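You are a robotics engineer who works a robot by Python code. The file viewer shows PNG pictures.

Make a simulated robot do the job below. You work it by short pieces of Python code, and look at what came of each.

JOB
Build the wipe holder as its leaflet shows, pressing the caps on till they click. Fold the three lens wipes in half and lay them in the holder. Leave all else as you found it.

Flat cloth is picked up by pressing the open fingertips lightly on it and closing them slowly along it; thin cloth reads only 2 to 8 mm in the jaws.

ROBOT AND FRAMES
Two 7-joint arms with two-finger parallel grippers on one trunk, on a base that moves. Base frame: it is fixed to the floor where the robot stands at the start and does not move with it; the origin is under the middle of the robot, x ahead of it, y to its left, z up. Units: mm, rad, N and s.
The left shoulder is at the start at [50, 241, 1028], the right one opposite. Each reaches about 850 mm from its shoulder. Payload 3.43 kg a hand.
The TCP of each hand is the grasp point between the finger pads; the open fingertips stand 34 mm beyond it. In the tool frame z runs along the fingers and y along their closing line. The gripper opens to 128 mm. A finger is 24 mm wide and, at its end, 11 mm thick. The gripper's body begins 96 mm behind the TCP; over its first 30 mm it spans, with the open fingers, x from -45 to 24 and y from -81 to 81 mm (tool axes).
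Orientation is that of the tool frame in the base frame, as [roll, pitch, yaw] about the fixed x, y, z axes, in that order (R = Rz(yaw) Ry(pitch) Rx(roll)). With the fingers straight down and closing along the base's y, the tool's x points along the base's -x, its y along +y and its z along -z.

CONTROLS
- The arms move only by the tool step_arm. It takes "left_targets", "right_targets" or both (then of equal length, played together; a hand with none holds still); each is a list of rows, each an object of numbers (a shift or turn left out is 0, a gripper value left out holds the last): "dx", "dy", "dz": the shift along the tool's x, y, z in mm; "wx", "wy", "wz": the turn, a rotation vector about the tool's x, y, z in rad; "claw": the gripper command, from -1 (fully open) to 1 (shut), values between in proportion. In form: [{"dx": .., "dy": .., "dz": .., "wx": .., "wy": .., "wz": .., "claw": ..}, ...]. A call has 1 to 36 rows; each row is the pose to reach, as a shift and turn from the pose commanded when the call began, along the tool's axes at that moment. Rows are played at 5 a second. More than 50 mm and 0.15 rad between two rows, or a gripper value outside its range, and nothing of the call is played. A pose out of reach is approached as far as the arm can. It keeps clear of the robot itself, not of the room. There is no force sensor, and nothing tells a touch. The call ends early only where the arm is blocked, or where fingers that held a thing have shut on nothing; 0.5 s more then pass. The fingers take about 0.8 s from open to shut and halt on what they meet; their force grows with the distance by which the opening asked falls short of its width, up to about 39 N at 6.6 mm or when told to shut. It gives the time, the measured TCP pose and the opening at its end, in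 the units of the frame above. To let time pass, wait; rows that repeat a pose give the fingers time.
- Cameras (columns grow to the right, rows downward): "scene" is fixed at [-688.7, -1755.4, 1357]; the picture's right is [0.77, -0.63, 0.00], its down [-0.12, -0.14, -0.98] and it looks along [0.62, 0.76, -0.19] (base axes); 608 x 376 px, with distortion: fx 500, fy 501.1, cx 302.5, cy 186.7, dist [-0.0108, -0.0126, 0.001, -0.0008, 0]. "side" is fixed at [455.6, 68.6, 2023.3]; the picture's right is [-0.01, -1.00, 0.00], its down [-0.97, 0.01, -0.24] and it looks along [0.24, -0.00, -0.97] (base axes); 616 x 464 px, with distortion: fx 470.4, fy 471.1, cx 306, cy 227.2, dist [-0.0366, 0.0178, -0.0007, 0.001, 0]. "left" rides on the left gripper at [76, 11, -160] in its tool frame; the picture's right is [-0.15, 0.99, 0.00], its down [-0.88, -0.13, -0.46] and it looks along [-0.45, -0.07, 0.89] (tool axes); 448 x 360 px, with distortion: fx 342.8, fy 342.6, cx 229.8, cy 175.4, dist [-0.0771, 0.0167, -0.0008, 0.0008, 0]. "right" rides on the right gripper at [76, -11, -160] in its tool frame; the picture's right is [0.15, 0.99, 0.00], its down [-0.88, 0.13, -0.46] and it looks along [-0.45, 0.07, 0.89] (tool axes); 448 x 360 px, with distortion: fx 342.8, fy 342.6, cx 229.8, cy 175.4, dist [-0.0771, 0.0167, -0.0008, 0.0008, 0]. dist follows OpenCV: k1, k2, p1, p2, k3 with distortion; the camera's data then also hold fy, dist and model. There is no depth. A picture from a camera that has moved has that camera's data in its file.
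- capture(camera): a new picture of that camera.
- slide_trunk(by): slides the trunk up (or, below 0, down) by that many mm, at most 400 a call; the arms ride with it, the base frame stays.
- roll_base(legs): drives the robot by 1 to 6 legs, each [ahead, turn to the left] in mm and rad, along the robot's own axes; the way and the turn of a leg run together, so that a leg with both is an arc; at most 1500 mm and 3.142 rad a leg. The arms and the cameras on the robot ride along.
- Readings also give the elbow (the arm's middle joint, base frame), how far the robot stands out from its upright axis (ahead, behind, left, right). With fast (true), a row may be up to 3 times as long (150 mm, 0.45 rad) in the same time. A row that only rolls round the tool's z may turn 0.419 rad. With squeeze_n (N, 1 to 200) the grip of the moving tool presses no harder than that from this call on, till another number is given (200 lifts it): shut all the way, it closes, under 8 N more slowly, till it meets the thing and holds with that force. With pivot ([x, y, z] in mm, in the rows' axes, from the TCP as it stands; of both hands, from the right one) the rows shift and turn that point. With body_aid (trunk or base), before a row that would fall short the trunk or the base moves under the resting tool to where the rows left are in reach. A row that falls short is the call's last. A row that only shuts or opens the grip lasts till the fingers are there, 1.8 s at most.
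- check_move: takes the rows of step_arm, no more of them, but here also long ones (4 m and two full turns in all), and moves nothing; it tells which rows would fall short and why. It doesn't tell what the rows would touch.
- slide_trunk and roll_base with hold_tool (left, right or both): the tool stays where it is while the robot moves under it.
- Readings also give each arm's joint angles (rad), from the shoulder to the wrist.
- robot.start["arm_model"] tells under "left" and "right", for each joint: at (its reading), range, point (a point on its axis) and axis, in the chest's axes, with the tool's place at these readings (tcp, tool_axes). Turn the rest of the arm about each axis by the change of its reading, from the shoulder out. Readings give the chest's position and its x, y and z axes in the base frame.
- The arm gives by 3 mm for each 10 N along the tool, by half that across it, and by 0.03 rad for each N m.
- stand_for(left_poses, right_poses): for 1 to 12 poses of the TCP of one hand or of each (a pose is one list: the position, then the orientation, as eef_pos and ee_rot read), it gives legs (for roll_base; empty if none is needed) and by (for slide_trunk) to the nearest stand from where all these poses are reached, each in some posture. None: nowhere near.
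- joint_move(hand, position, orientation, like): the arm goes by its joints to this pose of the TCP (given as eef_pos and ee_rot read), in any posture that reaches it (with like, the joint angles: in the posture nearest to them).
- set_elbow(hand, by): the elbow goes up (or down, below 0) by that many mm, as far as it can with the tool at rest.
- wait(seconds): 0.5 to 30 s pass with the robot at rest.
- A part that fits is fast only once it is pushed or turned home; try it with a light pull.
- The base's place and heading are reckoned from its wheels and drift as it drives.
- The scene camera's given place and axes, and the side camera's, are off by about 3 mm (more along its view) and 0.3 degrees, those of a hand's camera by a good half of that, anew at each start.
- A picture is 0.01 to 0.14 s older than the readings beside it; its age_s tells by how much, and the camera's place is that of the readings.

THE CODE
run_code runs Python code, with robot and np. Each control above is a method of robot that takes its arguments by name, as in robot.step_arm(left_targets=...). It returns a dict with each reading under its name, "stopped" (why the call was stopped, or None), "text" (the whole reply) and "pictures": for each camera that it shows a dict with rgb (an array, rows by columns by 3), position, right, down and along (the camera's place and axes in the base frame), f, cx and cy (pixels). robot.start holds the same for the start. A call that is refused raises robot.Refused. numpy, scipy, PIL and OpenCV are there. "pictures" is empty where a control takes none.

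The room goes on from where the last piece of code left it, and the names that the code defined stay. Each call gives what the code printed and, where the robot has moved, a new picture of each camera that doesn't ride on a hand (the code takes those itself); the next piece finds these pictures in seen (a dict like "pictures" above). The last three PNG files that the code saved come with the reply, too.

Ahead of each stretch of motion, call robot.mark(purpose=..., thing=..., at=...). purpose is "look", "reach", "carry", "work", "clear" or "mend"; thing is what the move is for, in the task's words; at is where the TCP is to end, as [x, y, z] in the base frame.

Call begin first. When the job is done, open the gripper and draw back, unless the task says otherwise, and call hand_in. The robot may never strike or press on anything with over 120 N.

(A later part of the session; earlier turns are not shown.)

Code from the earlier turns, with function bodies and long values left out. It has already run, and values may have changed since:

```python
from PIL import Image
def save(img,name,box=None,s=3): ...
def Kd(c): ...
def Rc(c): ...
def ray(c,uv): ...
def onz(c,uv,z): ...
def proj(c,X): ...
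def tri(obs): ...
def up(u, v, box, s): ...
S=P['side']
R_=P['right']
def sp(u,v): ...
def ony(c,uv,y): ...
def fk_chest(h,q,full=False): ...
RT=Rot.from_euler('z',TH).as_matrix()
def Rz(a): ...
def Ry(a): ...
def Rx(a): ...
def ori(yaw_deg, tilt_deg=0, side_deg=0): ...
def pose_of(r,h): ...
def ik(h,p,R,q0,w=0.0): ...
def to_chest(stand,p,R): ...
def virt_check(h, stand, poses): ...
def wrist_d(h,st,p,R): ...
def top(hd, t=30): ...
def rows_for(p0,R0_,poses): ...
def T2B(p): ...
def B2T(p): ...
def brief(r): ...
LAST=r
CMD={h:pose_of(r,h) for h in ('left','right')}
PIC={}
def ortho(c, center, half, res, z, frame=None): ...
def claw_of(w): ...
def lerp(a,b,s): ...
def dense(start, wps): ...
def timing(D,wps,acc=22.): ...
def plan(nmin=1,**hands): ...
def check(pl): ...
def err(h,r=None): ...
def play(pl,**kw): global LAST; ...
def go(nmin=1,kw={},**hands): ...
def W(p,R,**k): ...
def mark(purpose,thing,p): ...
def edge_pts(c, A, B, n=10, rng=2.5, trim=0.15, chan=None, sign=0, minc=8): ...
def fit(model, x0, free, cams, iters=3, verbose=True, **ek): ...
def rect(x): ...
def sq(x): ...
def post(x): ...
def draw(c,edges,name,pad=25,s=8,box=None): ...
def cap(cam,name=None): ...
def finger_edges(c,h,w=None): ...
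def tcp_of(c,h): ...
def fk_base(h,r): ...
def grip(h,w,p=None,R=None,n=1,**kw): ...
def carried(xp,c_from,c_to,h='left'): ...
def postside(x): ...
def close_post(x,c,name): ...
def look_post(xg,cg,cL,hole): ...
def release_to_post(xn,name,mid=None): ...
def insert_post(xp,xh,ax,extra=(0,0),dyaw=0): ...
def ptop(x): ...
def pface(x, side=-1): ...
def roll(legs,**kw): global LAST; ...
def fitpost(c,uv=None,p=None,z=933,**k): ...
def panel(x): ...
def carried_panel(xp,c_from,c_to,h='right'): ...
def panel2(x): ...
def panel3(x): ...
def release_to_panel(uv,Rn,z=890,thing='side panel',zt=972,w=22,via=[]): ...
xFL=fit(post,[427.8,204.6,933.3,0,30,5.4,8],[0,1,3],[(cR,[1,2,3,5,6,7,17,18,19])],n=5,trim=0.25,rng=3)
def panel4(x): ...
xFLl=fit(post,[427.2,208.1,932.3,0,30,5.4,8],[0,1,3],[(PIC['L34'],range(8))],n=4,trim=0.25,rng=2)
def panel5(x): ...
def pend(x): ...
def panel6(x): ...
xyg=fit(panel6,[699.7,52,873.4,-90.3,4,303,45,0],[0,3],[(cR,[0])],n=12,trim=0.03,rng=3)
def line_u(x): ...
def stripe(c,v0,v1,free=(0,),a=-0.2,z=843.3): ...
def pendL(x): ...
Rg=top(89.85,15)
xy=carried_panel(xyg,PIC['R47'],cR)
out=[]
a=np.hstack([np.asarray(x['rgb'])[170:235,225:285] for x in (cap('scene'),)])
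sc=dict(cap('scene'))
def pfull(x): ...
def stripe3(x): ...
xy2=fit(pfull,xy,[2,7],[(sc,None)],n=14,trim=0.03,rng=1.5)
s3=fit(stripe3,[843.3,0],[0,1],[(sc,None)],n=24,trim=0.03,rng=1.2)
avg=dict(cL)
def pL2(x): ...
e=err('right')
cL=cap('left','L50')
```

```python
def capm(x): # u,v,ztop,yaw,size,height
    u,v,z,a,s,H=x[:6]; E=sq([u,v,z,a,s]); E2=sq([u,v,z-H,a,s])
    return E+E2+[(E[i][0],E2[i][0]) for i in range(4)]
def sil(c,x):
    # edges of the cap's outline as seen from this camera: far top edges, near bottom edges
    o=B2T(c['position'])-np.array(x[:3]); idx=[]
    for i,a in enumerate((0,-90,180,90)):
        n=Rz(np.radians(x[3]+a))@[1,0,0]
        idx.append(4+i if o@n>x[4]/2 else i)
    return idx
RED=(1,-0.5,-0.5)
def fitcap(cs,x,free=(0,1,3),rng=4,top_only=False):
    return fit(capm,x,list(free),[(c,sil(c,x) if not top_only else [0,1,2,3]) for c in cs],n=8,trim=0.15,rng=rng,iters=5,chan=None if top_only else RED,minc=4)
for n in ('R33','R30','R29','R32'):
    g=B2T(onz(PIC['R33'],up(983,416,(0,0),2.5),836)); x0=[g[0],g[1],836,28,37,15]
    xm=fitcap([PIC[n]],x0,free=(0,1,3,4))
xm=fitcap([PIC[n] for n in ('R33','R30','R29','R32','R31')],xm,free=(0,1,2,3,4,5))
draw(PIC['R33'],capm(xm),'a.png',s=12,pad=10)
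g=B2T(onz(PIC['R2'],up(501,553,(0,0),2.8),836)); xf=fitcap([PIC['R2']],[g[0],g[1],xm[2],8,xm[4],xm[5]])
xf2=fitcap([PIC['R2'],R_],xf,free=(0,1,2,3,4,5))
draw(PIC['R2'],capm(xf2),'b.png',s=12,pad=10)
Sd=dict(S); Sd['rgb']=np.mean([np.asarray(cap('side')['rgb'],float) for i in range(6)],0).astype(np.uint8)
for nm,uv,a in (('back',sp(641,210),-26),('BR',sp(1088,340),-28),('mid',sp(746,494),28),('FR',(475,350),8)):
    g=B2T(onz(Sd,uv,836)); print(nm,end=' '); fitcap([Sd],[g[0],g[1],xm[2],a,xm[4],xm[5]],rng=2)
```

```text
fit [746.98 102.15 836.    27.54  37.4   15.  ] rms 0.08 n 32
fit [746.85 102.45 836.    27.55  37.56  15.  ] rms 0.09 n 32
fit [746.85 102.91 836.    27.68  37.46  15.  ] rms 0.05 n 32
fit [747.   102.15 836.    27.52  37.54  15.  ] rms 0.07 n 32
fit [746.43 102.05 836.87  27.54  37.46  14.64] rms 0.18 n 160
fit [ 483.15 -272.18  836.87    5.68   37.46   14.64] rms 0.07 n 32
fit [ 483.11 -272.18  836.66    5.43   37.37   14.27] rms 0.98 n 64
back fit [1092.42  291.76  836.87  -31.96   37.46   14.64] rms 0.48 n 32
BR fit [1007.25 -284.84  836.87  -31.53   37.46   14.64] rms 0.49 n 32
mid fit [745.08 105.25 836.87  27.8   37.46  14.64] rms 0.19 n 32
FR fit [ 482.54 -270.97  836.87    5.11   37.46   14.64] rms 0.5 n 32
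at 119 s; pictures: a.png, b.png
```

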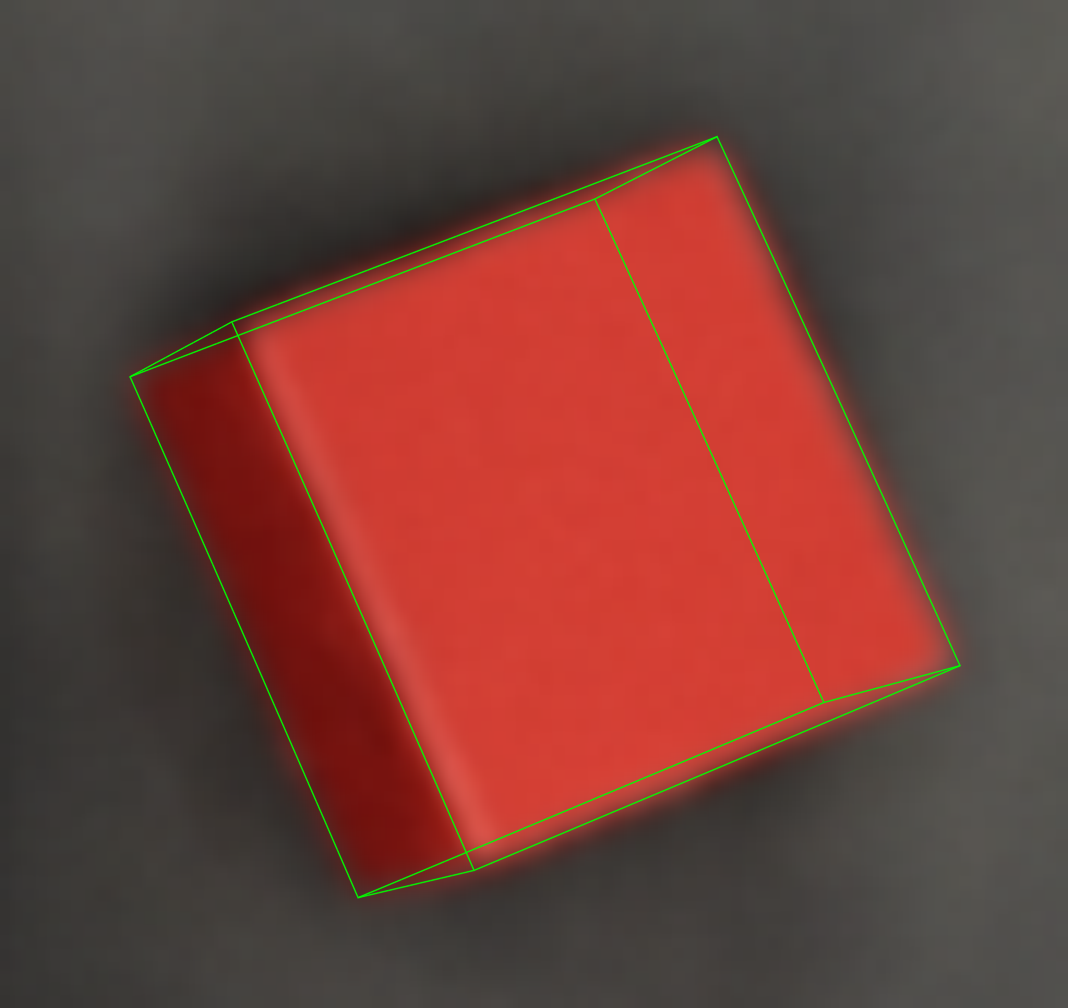

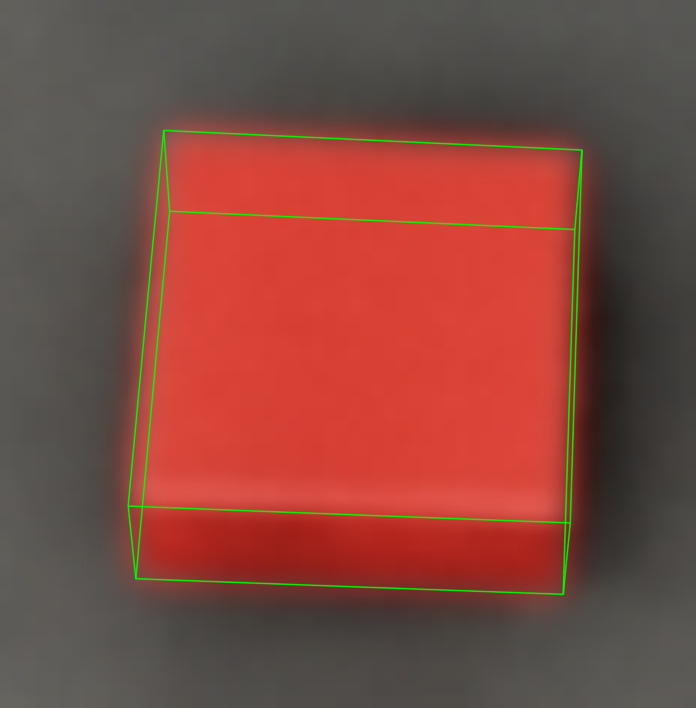

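```python
pc=B2T(CMD['right'][0]); Rg=RT.T@CMD['right'][1]
mark('clear','front panel',(*pc[:2],960))
grip('right',22,p=pc+[0,0,1.5])
def capTCP(x,hd,t,z=822.5,ahead=None):
    tr=np.radians(t); a=34*np.sin(tr)-12*np.cos(tr)+(4.5 if t<35 else 0) if ahead is None else ahead
    return np.array([x[0]-a*np.cos(np.radians(hd)),x[1]-a*np.sin(np.radians(hd)),z+2+34*np.cos(tr)+12*np.sin(tr)])
pg=capTCP((483.2,-273),185.3,30); print(pg)
mark('reach','cap',pg)
r=go(right=[W((*pc[:2],915),Rg,v=25),W((*pc[:2],960),Rg,r=25),W((500,-20,1000),top(120,22),r=50,w=40),W((*pg[:2],1000),top(180,30),r=60,w=58),W((*pg[:2],895),top(185.3,30),v=35)])
cR=cap('right','R51')
xc=fitcap([cR],[483.2,-273,836.9,5.4,37.45,14.6])
draw(cR,capm(xc)+finger_edges(cR,'right'),'a.png')
```

```text
right t 119.8 at [426.43  45.25 882.8 ] err [-0.47  0.05 -0.7 ] [ 3. -1. -1.] w 22.2 q [1.772, 0.543, -2.161, 2.429, -2.046, 0.932, 0.801] cz 1200.5
[ 494.26 -271.97  859.94]
right t 123.9 at [ 493.7  -271.57  894.3 ] err [-0.56  0.41 -0.7 ] [ 1.  2. -1.] w 58.2 q [1.696, 1.517, -2.049, 2.033, -1.353, 1.627, -2.381] cz 1200.0
fit [ 482.53 -272.26  836.9     5.33   37.45   14.6 ] rms 0.25 n 32
at 124 s; pictures: scene, side, a.png
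```

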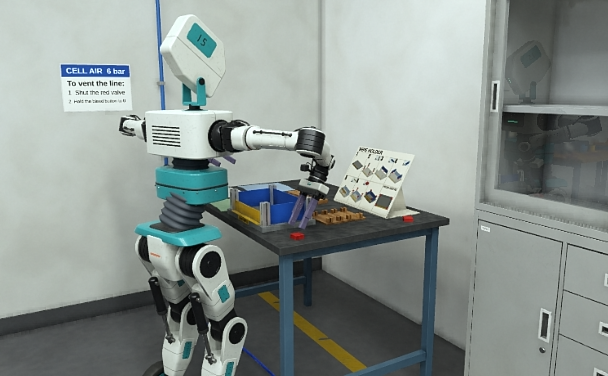

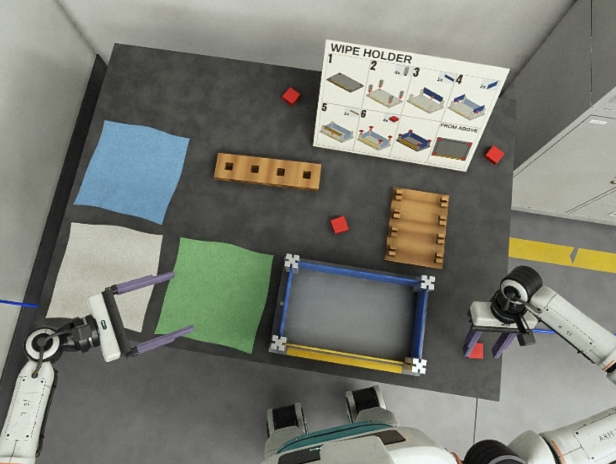

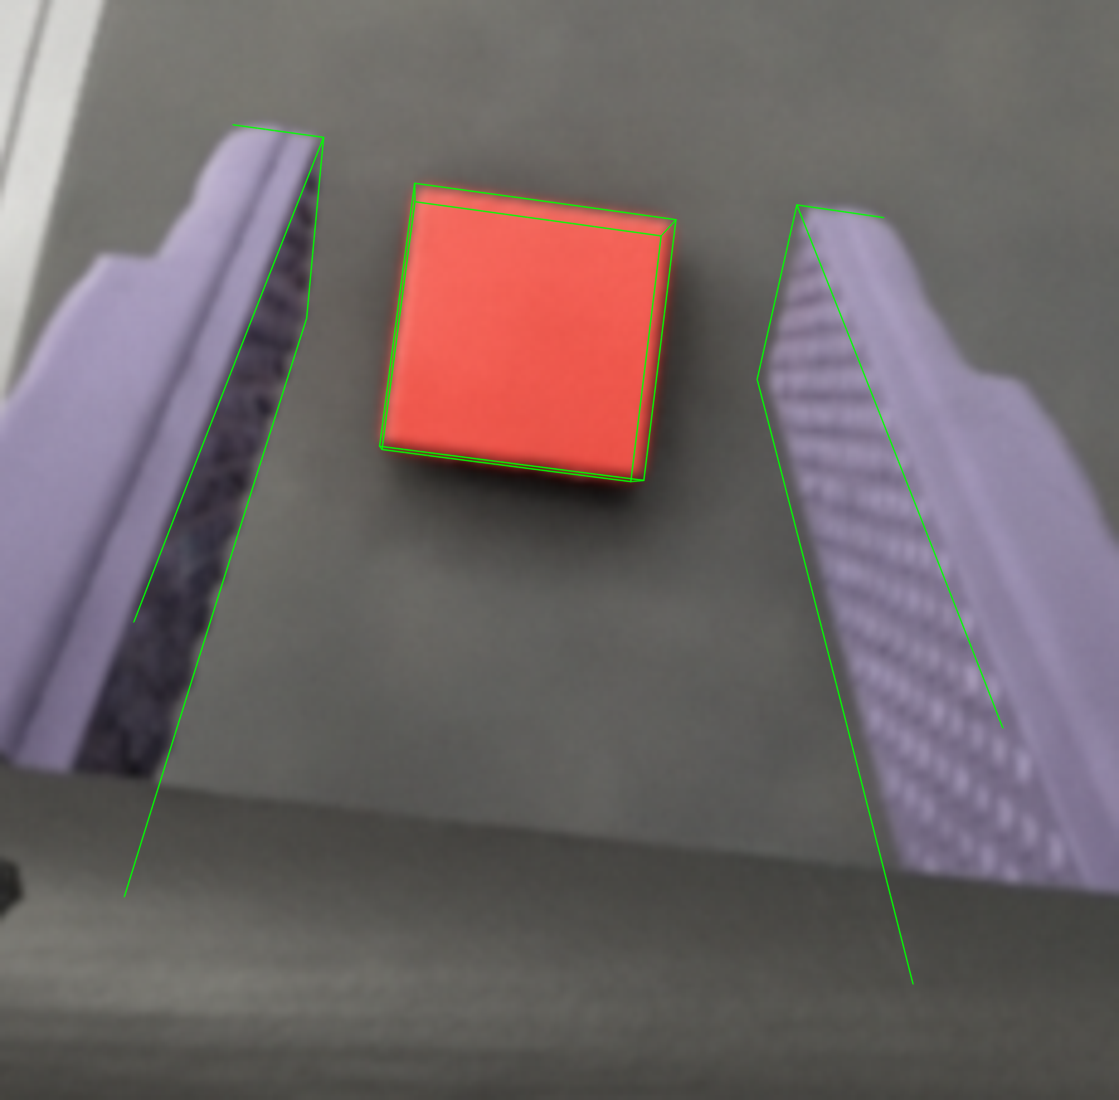

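```python
r=go(right=[W((494.1,-272.4,860),top(185.35,30),v=15,w=50)])
r=grip('right',0,n=3)
cg=cap('right','R52'); xcg=fitcap([cg],xc,top_only=True,rng=3)
pc=B2T(CMD['right'][0]); Rg=RT.T@CMD['right'][1]
mark('carry','cap',(437,-116,960))
r=go(right=[W(pc+[0,0,20],Rg,v=20),W(pc+[0,0,122],Rg,r=40),W((490,-116.2,977),top(179.6,30))])
cR=cap('right','R53')
xq,ax=carried(xcg,cg,cR,'right'); print(xq,ax*1000)
xq=fitcap([cR],xq,top_only=True,rng=3)
xP=fitpost(cR,p=(426.3,-115.4),z=933.3)
draw(cR,sq(xq)+post(xP),'a.png')
save(cap('scene')['rgb'],'b.png',(235,170,335,240),10)
```

```text
right t 124.8 at [ 493.9  -272.14  859.6 ] err [-0.2   0.26 -0.4 ] [ 3.  4. -3.] w 49.8 q [1.616, 1.47, -2.086, 1.983, -1.386, 1.518, -2.409] cz 1200.0
right t 126.2 at [ 493.56 -271.9   859.7 ] err [-0.54  0.5  -0.3 ] [ 0. -2. -3.] w 36.0 q [1.616, 1.473, -2.086, 1.99, -1.391, 1.517, -2.402] cz 1200.0
fit [ 483.04 -273.16  836.9     5.67   37.45   14.6 ] rms 0.81 n 30
right t 128.2 at [ 489.66 -115.15  977.  ] err [-0.34  1.05  0.  ] [-1. -4.  5.] w 36.0 q [1.831, 1.119, -1.941, 2.094, -1.038, 1.545, -1.873] cz 1200.8
[ 479.21 -115.51  954.22    0.22   37.45   14.6 ] [  -2.64    1.65 1000.  ]
fit [ 479.38 -115.37  954.22    0.48   37.45   14.6 ] rms 0.9 n 31
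fit [ 426.44 -115.39  933.3    -0.29   30.      5.4     8.  ] rms 0.23 n 80
at 128 s; pictures: scene, side, a.png, b.png
```

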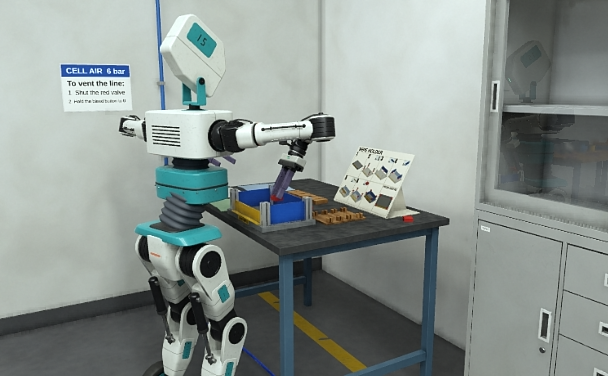

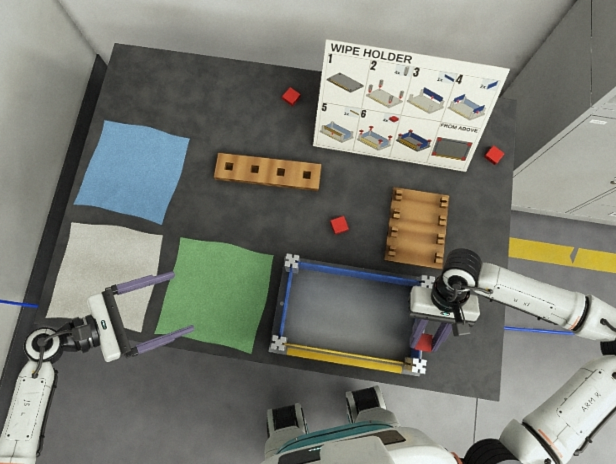

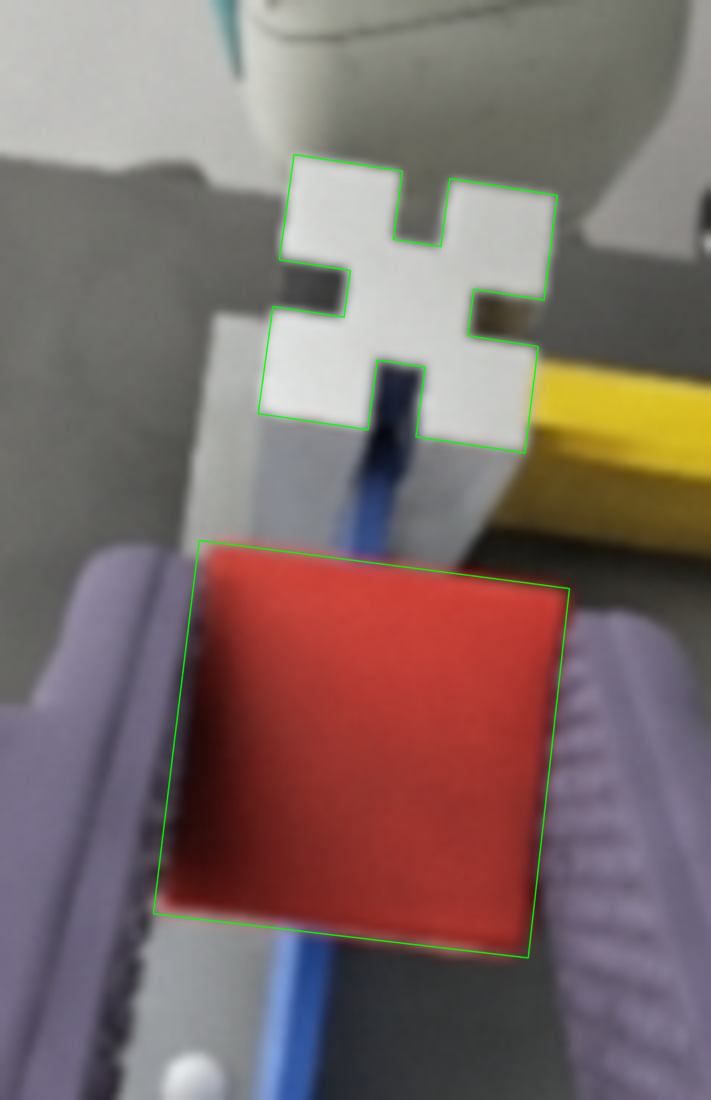

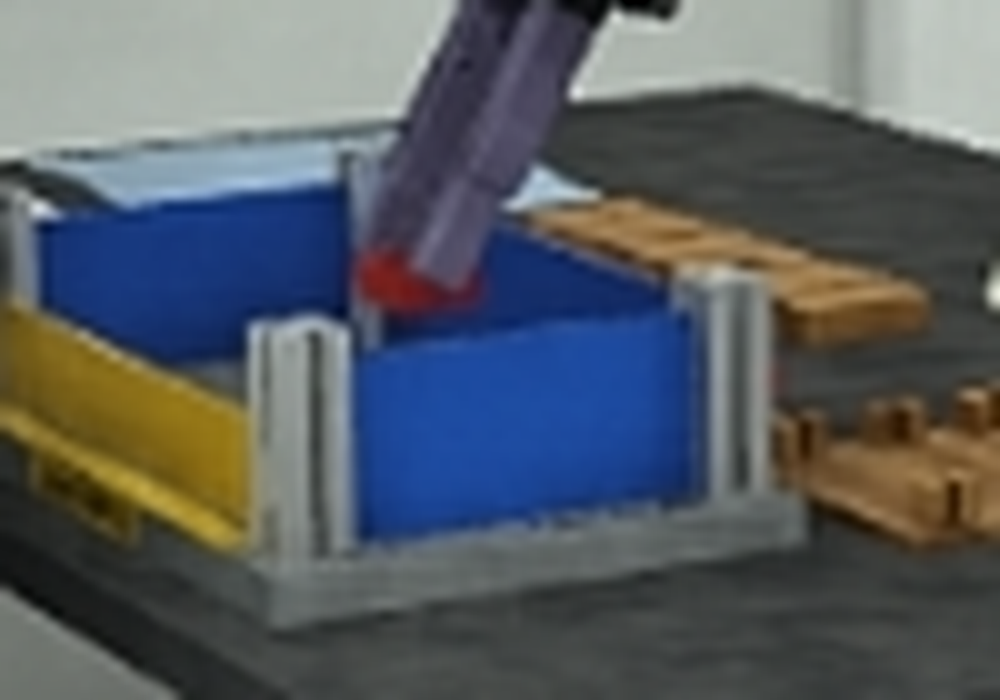

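```python
def redimg(c):
    im=np.asarray(c['rgb'],float); lin=(im/255)**2.2
    d=dict(c); q=(im[...,0]-0.5*(im[...,1]+im[...,2]))/(im.sum(2)/3+25)
    d['rgb']=np.repeat(np.clip(q*120+40,0,255)[...,None],3,2).astype(np.uint8); return d
def fitheld(c,x):
    a=fit(rect,list(x[:4])+[36.6,36.6],[0,1,3,4,5],[(redimg(c),None)],n=10,trim=0.12,rng=3,iters=4)
    return a
for c_,x_ in ((PIC['R51'],xc),(cg,xcg),(cR,xq)):
    a=fitheld(c_,x_); b=fit(rect,a,[0,1,3,4,5],[(c_,None)],n=10,trim=0.12,rng=2.5,iters=4); print('   TCP',B2T(c_['right_pose'][0]))
draw(cR,rect(fitheld(cR,xq)),'a.png',s=12,pad=10)
```

```text
fit [ 483.03 -272.18  836.9     5.24   38.89   38.46] rms 0.2 n 40
fit [ 482.68 -272.35  836.9     5.24   37.05   36.77] rms 0.16 n 40
   TCP [ 493.7  -271.57  894.3 ]
fit [ 483.2  -272.61  836.9     5.57   38.57   36.54] rms 0.47 n 40
fit [ 483.05 -273.22  836.9     5.5    37.33   38.42] rms 0.57 n 37
   TCP [ 493.56 -271.9   859.7 ]
fit [ 479.02 -114.76  954.22    0.53   36.88   35.82] rms 0.49 n 40
fit [ 479.49 -114.81  954.22    0.3    37.69   36.73] rms 0.8 n 39
   TCP [ 489.66 -115.15  977.  ]
fit [ 479.02 -114.76  954.22    0.53   36.88   35.82] rms 0.49 n 40
at 128 s; pictures: a.png
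```

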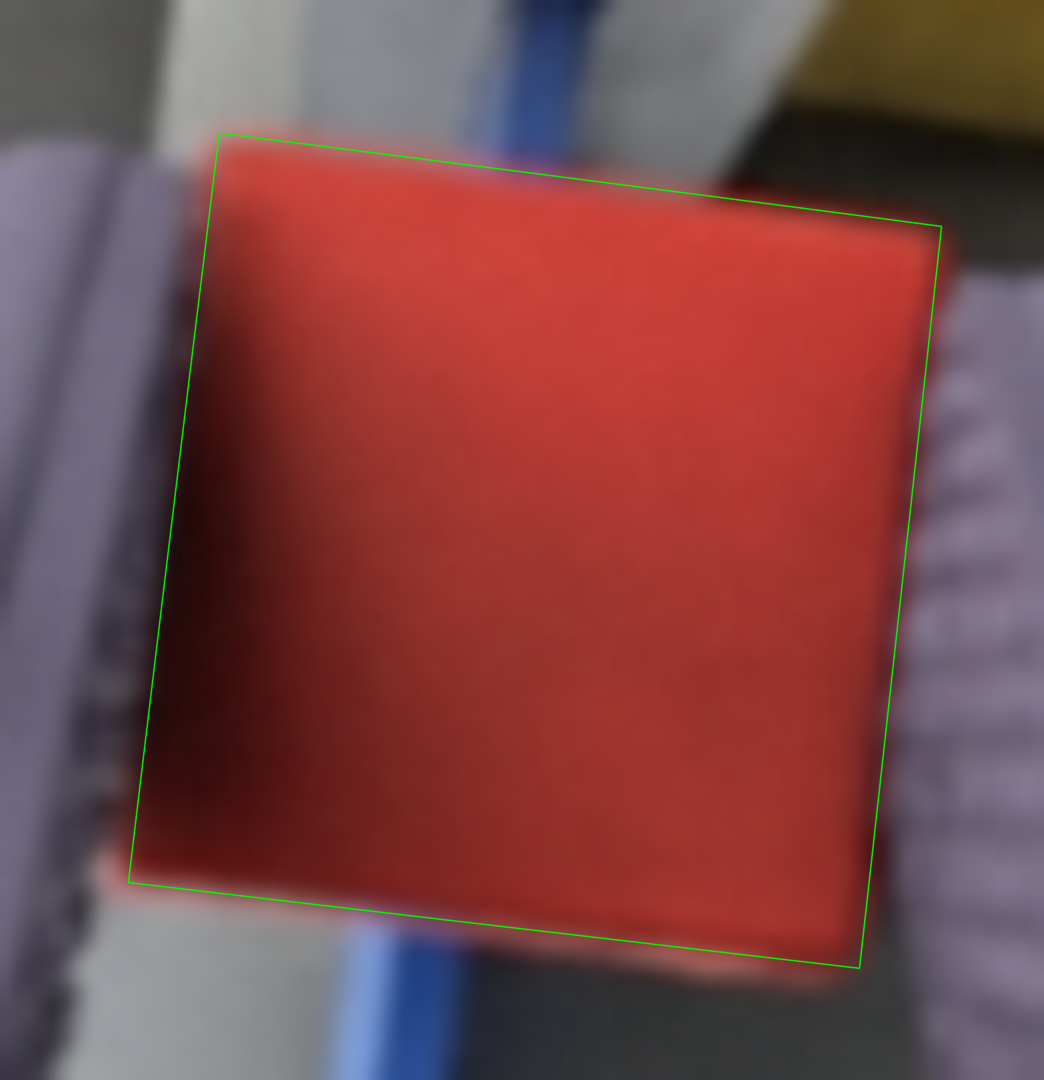

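```python
Rg=top(179.3,30); t=np.array([490-52.8,-116.2-0.5])
mark('carry','cap',(*t,966))
r=go(right=[W((*t,976),Rg,r=3,v=25),W((*t,972),Rg,v=4),W((*t,966),Rg,v=3)])
cR=cap('right','R54'); save(cR['rgb'],'a.png',(160,90,320,230),6)
save(cap('scene')['rgb'],'b.png',(235,170,335,240),10)
```

```text
right t 130.0 at [ 437.14 -116.43  965.9 ] err [-0.06  0.27 -0.1 ] [ 5.  1. -1.] w 36.0 q [1.796, 1.18, -1.941, 2.283, -1.086, 1.464, -1.751] cz 1200.8
at 130 s; pictures: scene, side, a.png, b.png
```

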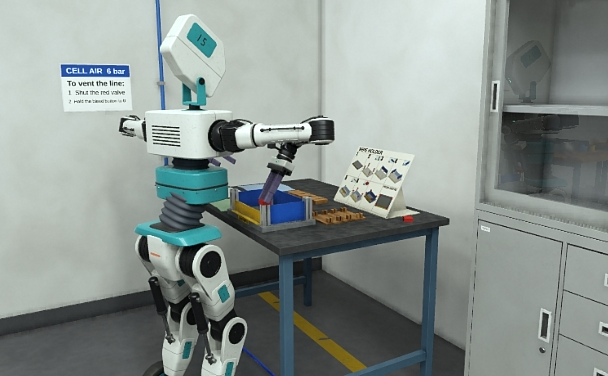

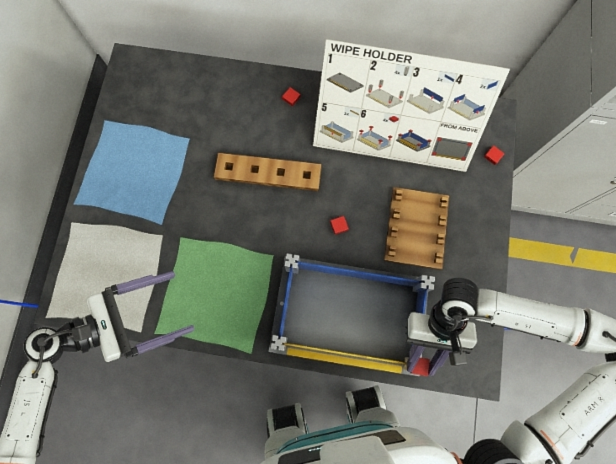

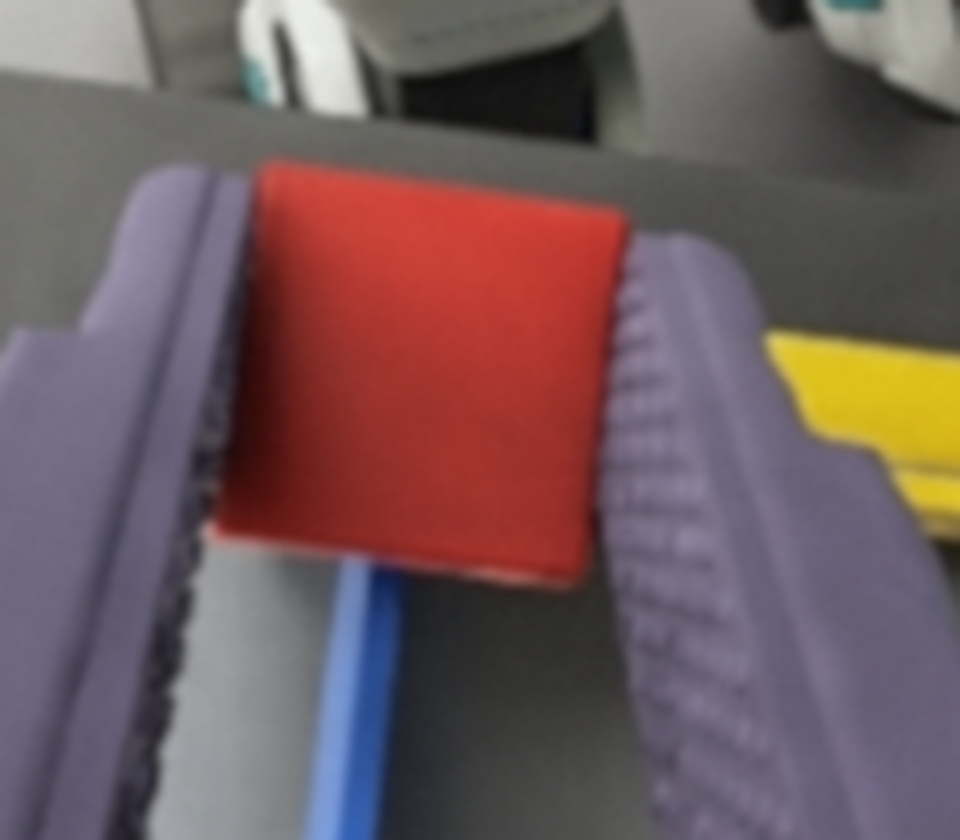

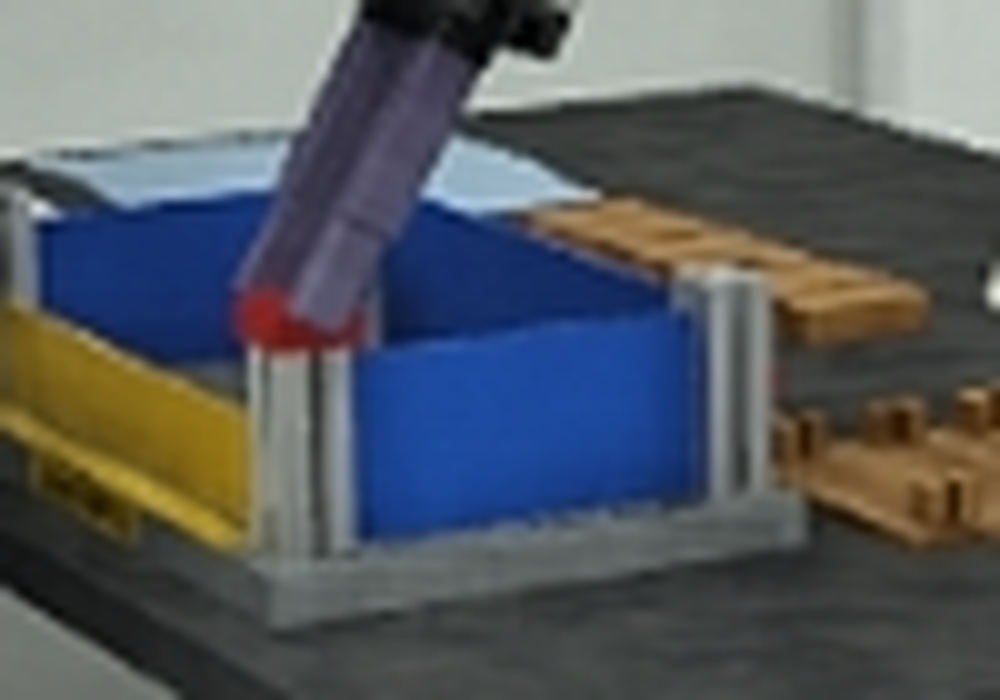

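```python
mark('work','cap',(*t,960))
log=[]
for z in (962,959,956,953,950):
    r=play({'right':[(T2B((*t,z+1.3)),RT@Rg,None),(T2B((*t,z)),RT@Rg,None)]})
    c=cap('right'); a=fit(rect,[426.4,-115.5,B2T(c['right_pose'][0])[2]-22.8,0,36.9,35.8],[0,1,2],[(redimg(c),None)],n=10,trim=0.12,rng=3,iters=4)
    log.append((z,B2T(r['right_eef_pos'])[2]))
    if err('right')[0][2]>9: break
print(log)
save(c['rgb'],'a.png',(160,90,320,230),6)
```

```text
right t 130.6 at [ 437.3 -116.2  962.7] err [0.1 0.5 0.7] [ 5.  1. -1.] w 36.0 q [1.787, 1.178, -1.944, 2.281, -1.094, 1.457, -1.752] cz 1200.8
fit [ 426.44 -115.61  940.61    0.     36.9    35.8 ] rms 0.53 n 40
right t 131.2 at [ 437.38 -116.08  962.5 ] err [0.18 0.62 3.5 ] [3. 5. 0.] w 36.0 q [1.784, 1.175, -1.944, 2.278, -1.093, 1.457, -1.754] cz 1201.0
fit [ 426.51 -115.41  940.06    0.     36.9    35.8 ] rms 0.54 n 40
right t 131.7 at [ 437.24 -115.8   962.3 ] err [0.04 0.9  6.3 ] [-1.  1.  1.] w 36.0 q [1.782, 1.169, -1.943, 2.276, -1.094, 1.459, -1.749] cz 1200.9
fit [ 426.57 -115.21  939.94    0.     36.9    35.8 ] rms 0.57 n 40
right t 132.6 at [ 437.4  -115.57  961.5 ] err [0.2  1.13 8.5 ] [1. 0. 1.] w 36.0 q [1.813, 1.168, -1.977, 2.278, -1.089, 1.447, -1.758] cz 1200.0
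fit [ 426.54 -114.94  939.18    0.     36.9    35.8 ] rms 0.53 n 40
right t 133.1 at [ 437.4  -115.57  961.5 ] err [ 0.2   1.13 11.5 ] [1. 0. 1.] w 36.0 q [1.812, 1.168, -1.976, 2.276, -1.089, 1.447, -1.759] cz 1200.1
fit [ 426.61 -114.87  939.13    0.     36.9    35.8 ] rms 0.4 n 40
[(962, np.float64(962.7)), (959, np.float64(962.5)), (956, np.float64(962.3)), (953, np.float64(961.5)), (950, np.float64(961.5))]
at 133 s; pictures: scene, side, a.png
```

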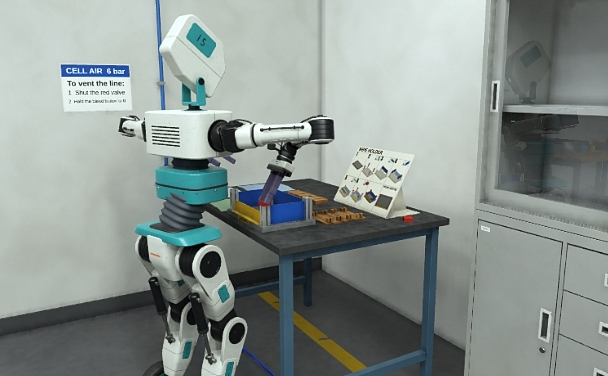

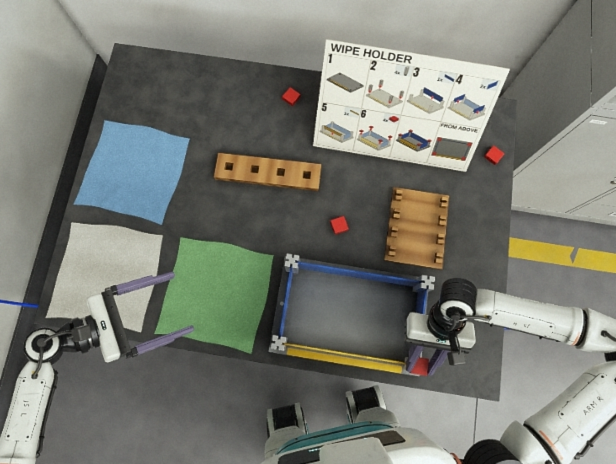

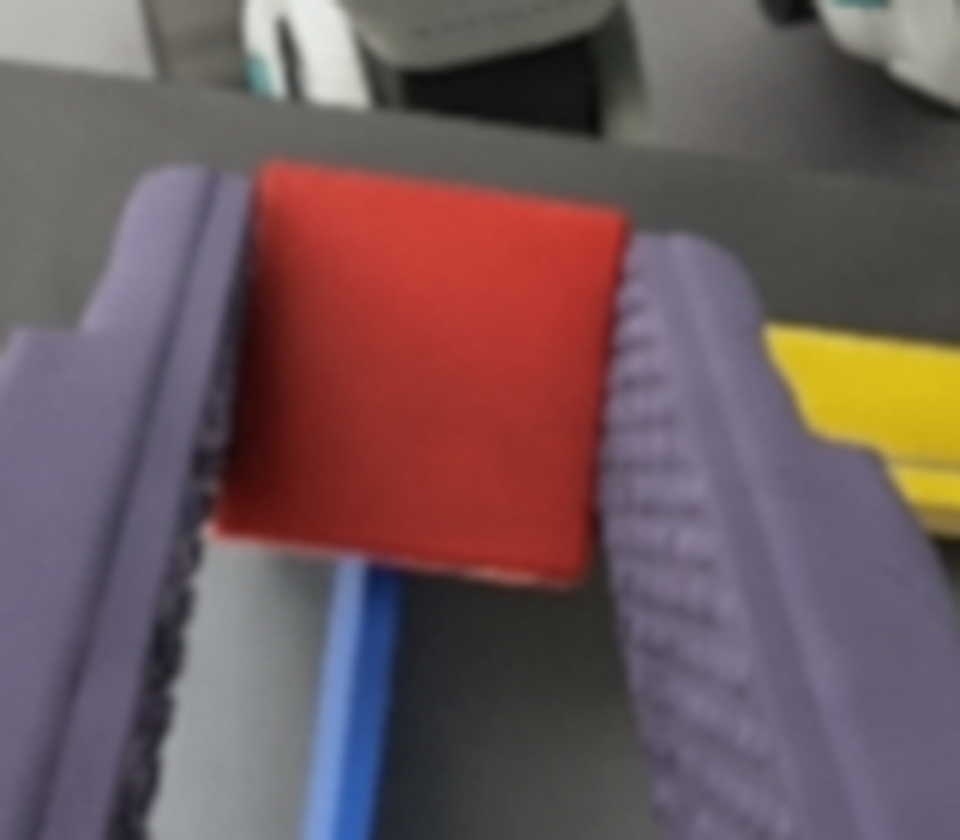

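```python
def avgcap(cam,n=6,name=None):
    c=cap(cam); c['rgb']=np.mean([np.asarray(c['rgb'],float)]+[np.asarray(cap(cam)['rgb'],float) for i in range(n-1)],0).astype(np.uint8)
    if name: PIC[name]=c
    return c
A0=avgcap('left'); S0=avgcap('scene')
r=go(right=[W((*t,965),Rg,v=6)])
A1=avgcap('left'); S1=avgcap('scene')
save(np.hstack([x['rgb'][0:40,390:440] for x in (A0,A1)]),'a.png',None,13)
save(np.hstack([x['rgb'][190:235,250:280] for x in (S0,S1)]),'b.png',None,20)
def line_v(x): # plate's right side: v, z, u0,u1
    v,z,u0,u1=x[:4]; return [(np.array([u0,v,z]),np.array([u1,v,z]))]
a=fit(line_v,[-141,843.3,430,610],[0],[(PIC['R2'],None)],n=20,trim=0.02,rng=3,minc=3)
b=fit(line_v,[a[0],823,430,610],[1],[(PIC['R2'],None)],n=20,trim=0.02,rng=3,minc=3)
```

```text
right t 134.1 at [ 436.79 -116.18  964.9 ] err [-0.41  0.52 -0.1 ] [ 1. -4. -1.] w 36.0 q [1.819, 1.173, -1.965, 2.286, -1.084, 1.456, -1.747] cz 1199.7
fit [-141.25  843.3   430.    610.  ] rms 0.15 n 20
fit [-141.25  822.8   430.    610.  ] rms 0.13 n 20
at 134 s; pictures: scene, side, a.png, b.png
```

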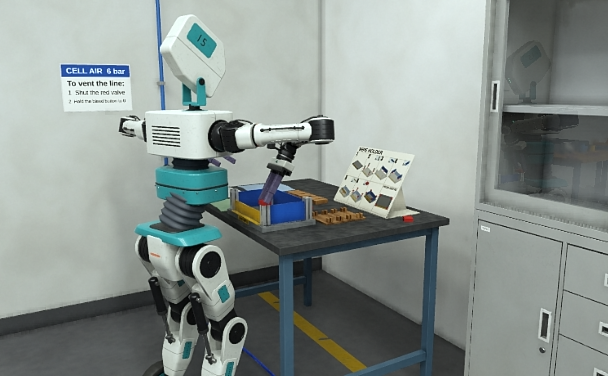

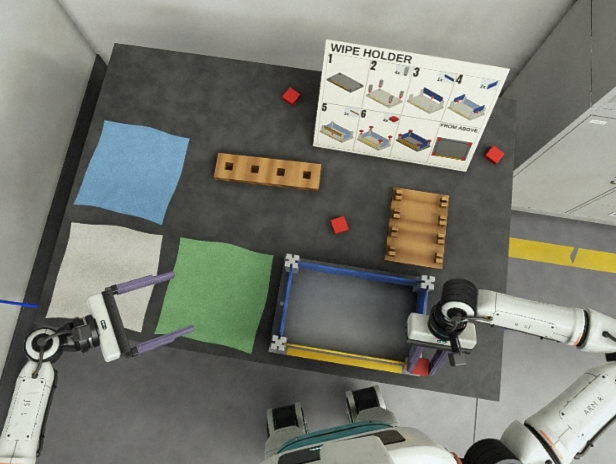

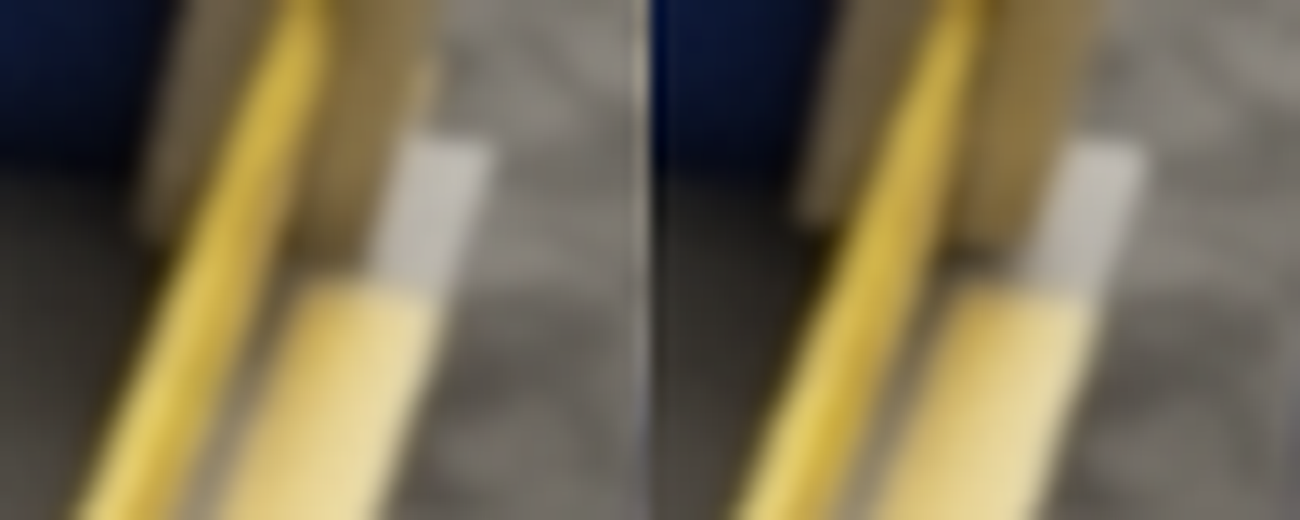

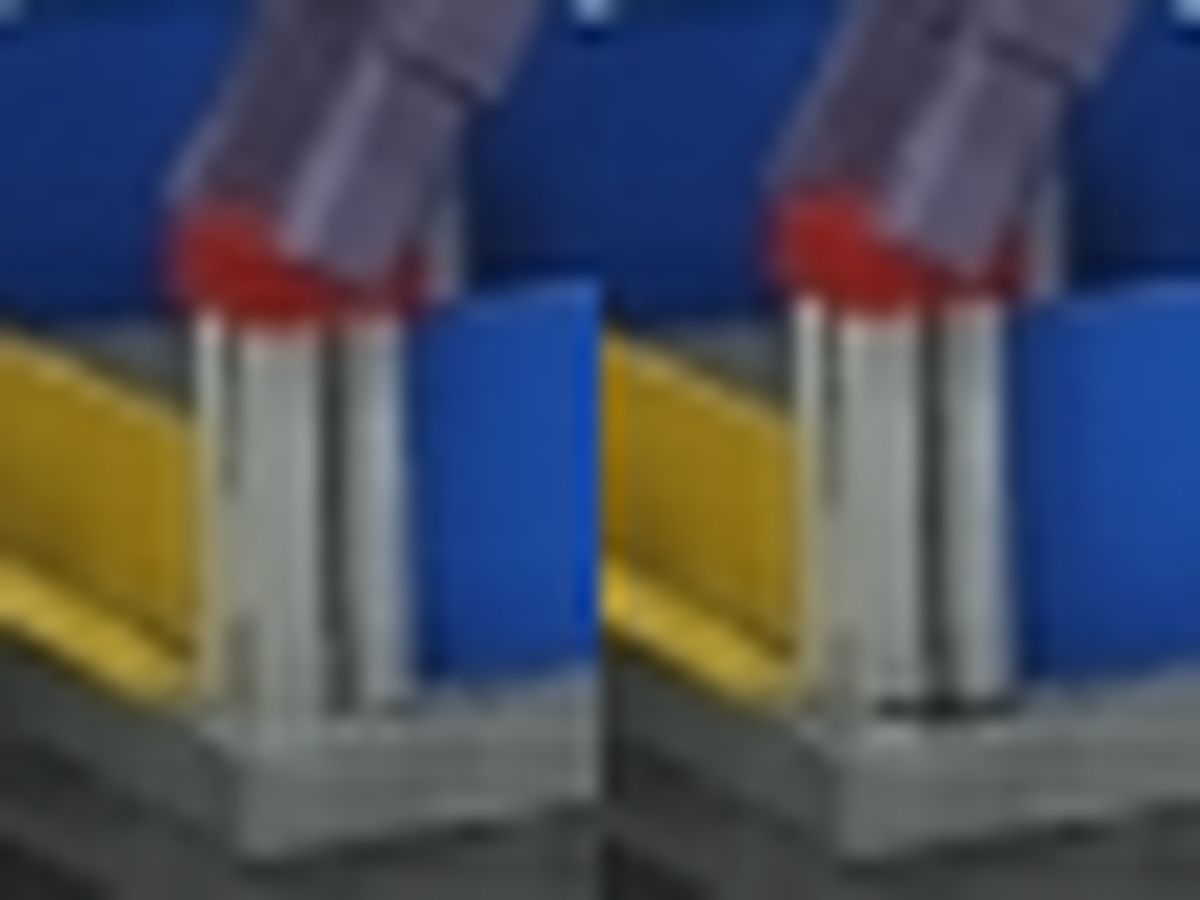

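```python
r=go(right=[W((*t,946),Rg,v=5)])
c=cap('right'); a=fit(rect,[426.4,-115.5,B2T(c['right_pose'][0])[2]-22.8,0,36.9,35.8],[0,1,2],[(redimg(c),None)],n=10,trim=0.12,rng=3,iters=4)
S2=avgcap('scene'); save(np.hstack([x['rgb'][190:235,250:280] for x in (S0,S2)]),'b.png',None,20)
```

```text
right t 135.1 at [ 437.24 -115.8   961.2 ] err [ 0.04  0.9  15.2 ] [-1.  8.  1.] w 36.1 q [1.796, 1.164, -1.965, 2.267, -1.087, 1.454, -1.763] cz 1200.6
fit [ 426.42 -115.37  939.1     0.     36.9    35.8 ] rms 0.39 n 40
at 135 s; pictures: scene, side, b.png
```

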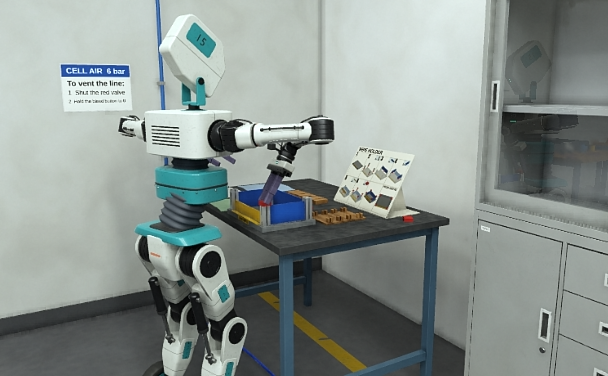

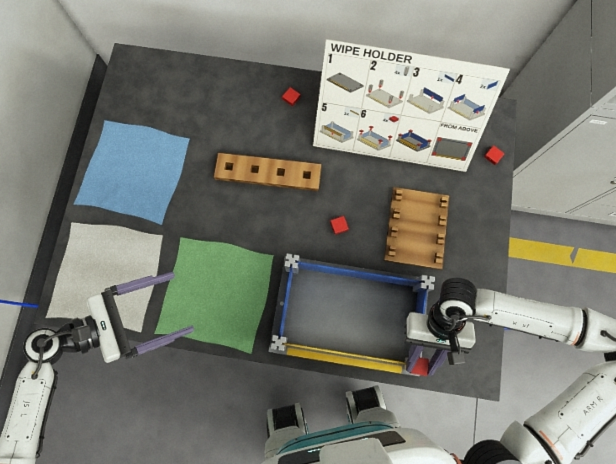

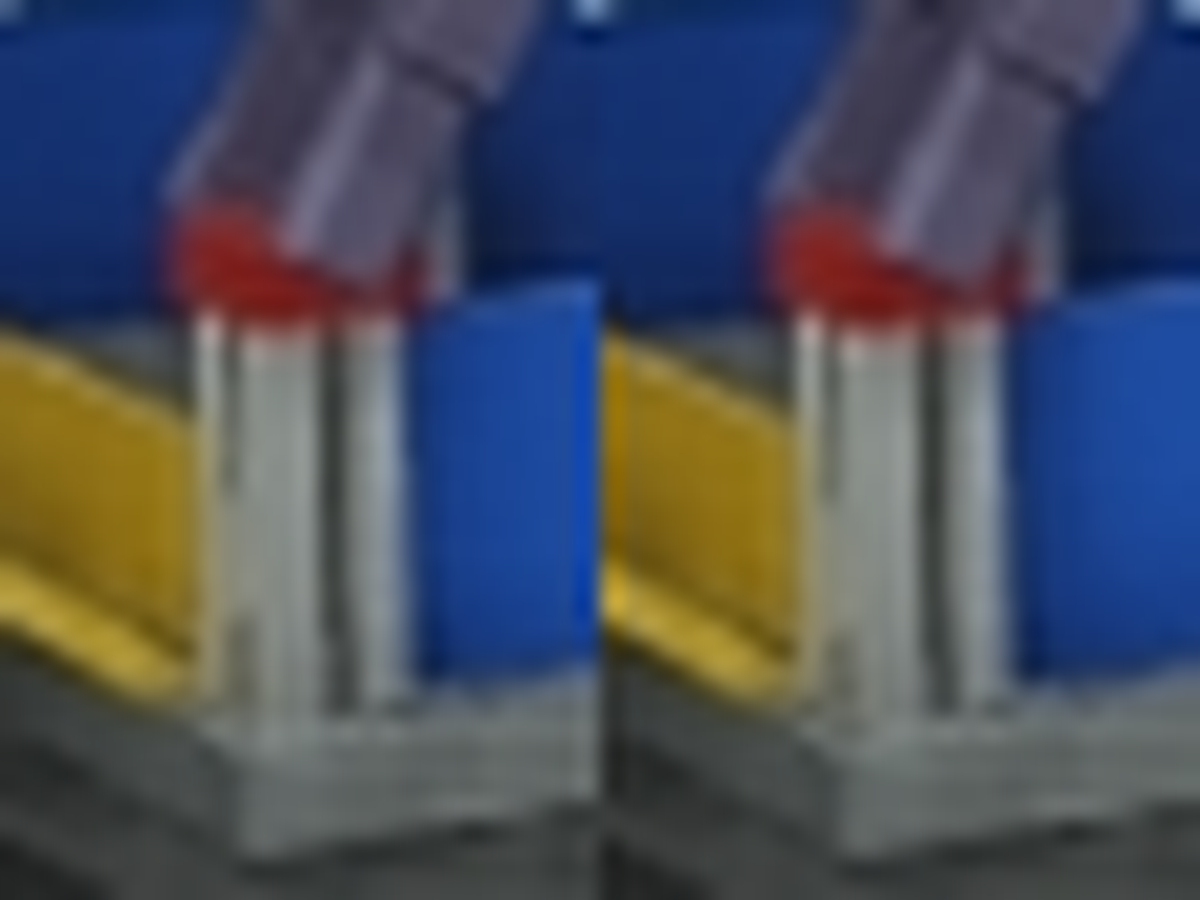

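```python
def leave_cap(h,w=54):
    pc=B2T(CMD[h][0]); pm=B2T(LAST[h+'_eef_pos']); Rg=RT.T@CMD[h][1]; pc[2]=pm[2]-0.8
    mark('clear','cap',pc+[0,0,40])
    play({h:[(T2B(pc-[0,0,4]),RT@Rg,None),(T2B(pc),RT@Rg,None),(T2B(pc),RT@Rg,claw_of(w))]})
    return pc,Rg
pc,Rg=leave_cap('right')
hd=117.5; pg=capTCP((746.9,102.2),hd,30)+0.7*np.array([np.cos(np.radians(hd+90)),np.sin(np.radians(hd+90)),0])
mark('reach','cap',pg)
r=go(right=[W(pc+[0,0,20],Rg,v=25),W(pc+[0,0,48],Rg,r=20),W((*pg[:2],1000),top(hd,30),r=55),W((*pg[:2],885),top(hd,30),v=35),W(pg,top(hd,30),v=15)])
cR=cap('right','R55')
xc=fit(rect,[746.9,102.2,836.9,27.5,37,37],[0,1,3,4,5],[(cR,None)],n=10,trim=0.12,rng=3,iters=4)
draw(cR,rect(xc)+finger_edges(cR,'right'),'a.png')
def in_tool(x,c,h,hd):
    d=x[:2]-B2T(c[h+'_pose'][0])[:2]; a=np.radians(hd); return np.array([d@[np.cos(a),np.sin(a)],d@[-np.sin(a),np.cos(a)]])
print('ahead,left',in_tool(xc,cR,'right',hd))
```

```text
right t 136.0 at [ 436.96 -115.95  960.6 ] err [-0.24  0.75  0.2 ] [ 1. -2.  2.] w 54.0 q [1.798, 1.171, -1.958, 2.285, -1.096, 1.452, -1.751] cz 1199.6
right t 139.7 at [750.54  92.77 859.6 ] err [-0.87  0.74 -0.34] [ 2. -3.  3.] w 54.0 q [1.45, 0.415, -1.869, 0.824, -0.857, 1.145, -1.503] cz 1199.1
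fit [746.63 101.96 836.9   27.49  36.7   37.56] rms 0.15 n 40
ahead,left [ 9.96 -0.78]
at 140 s; pictures: scene, side, a.png
```

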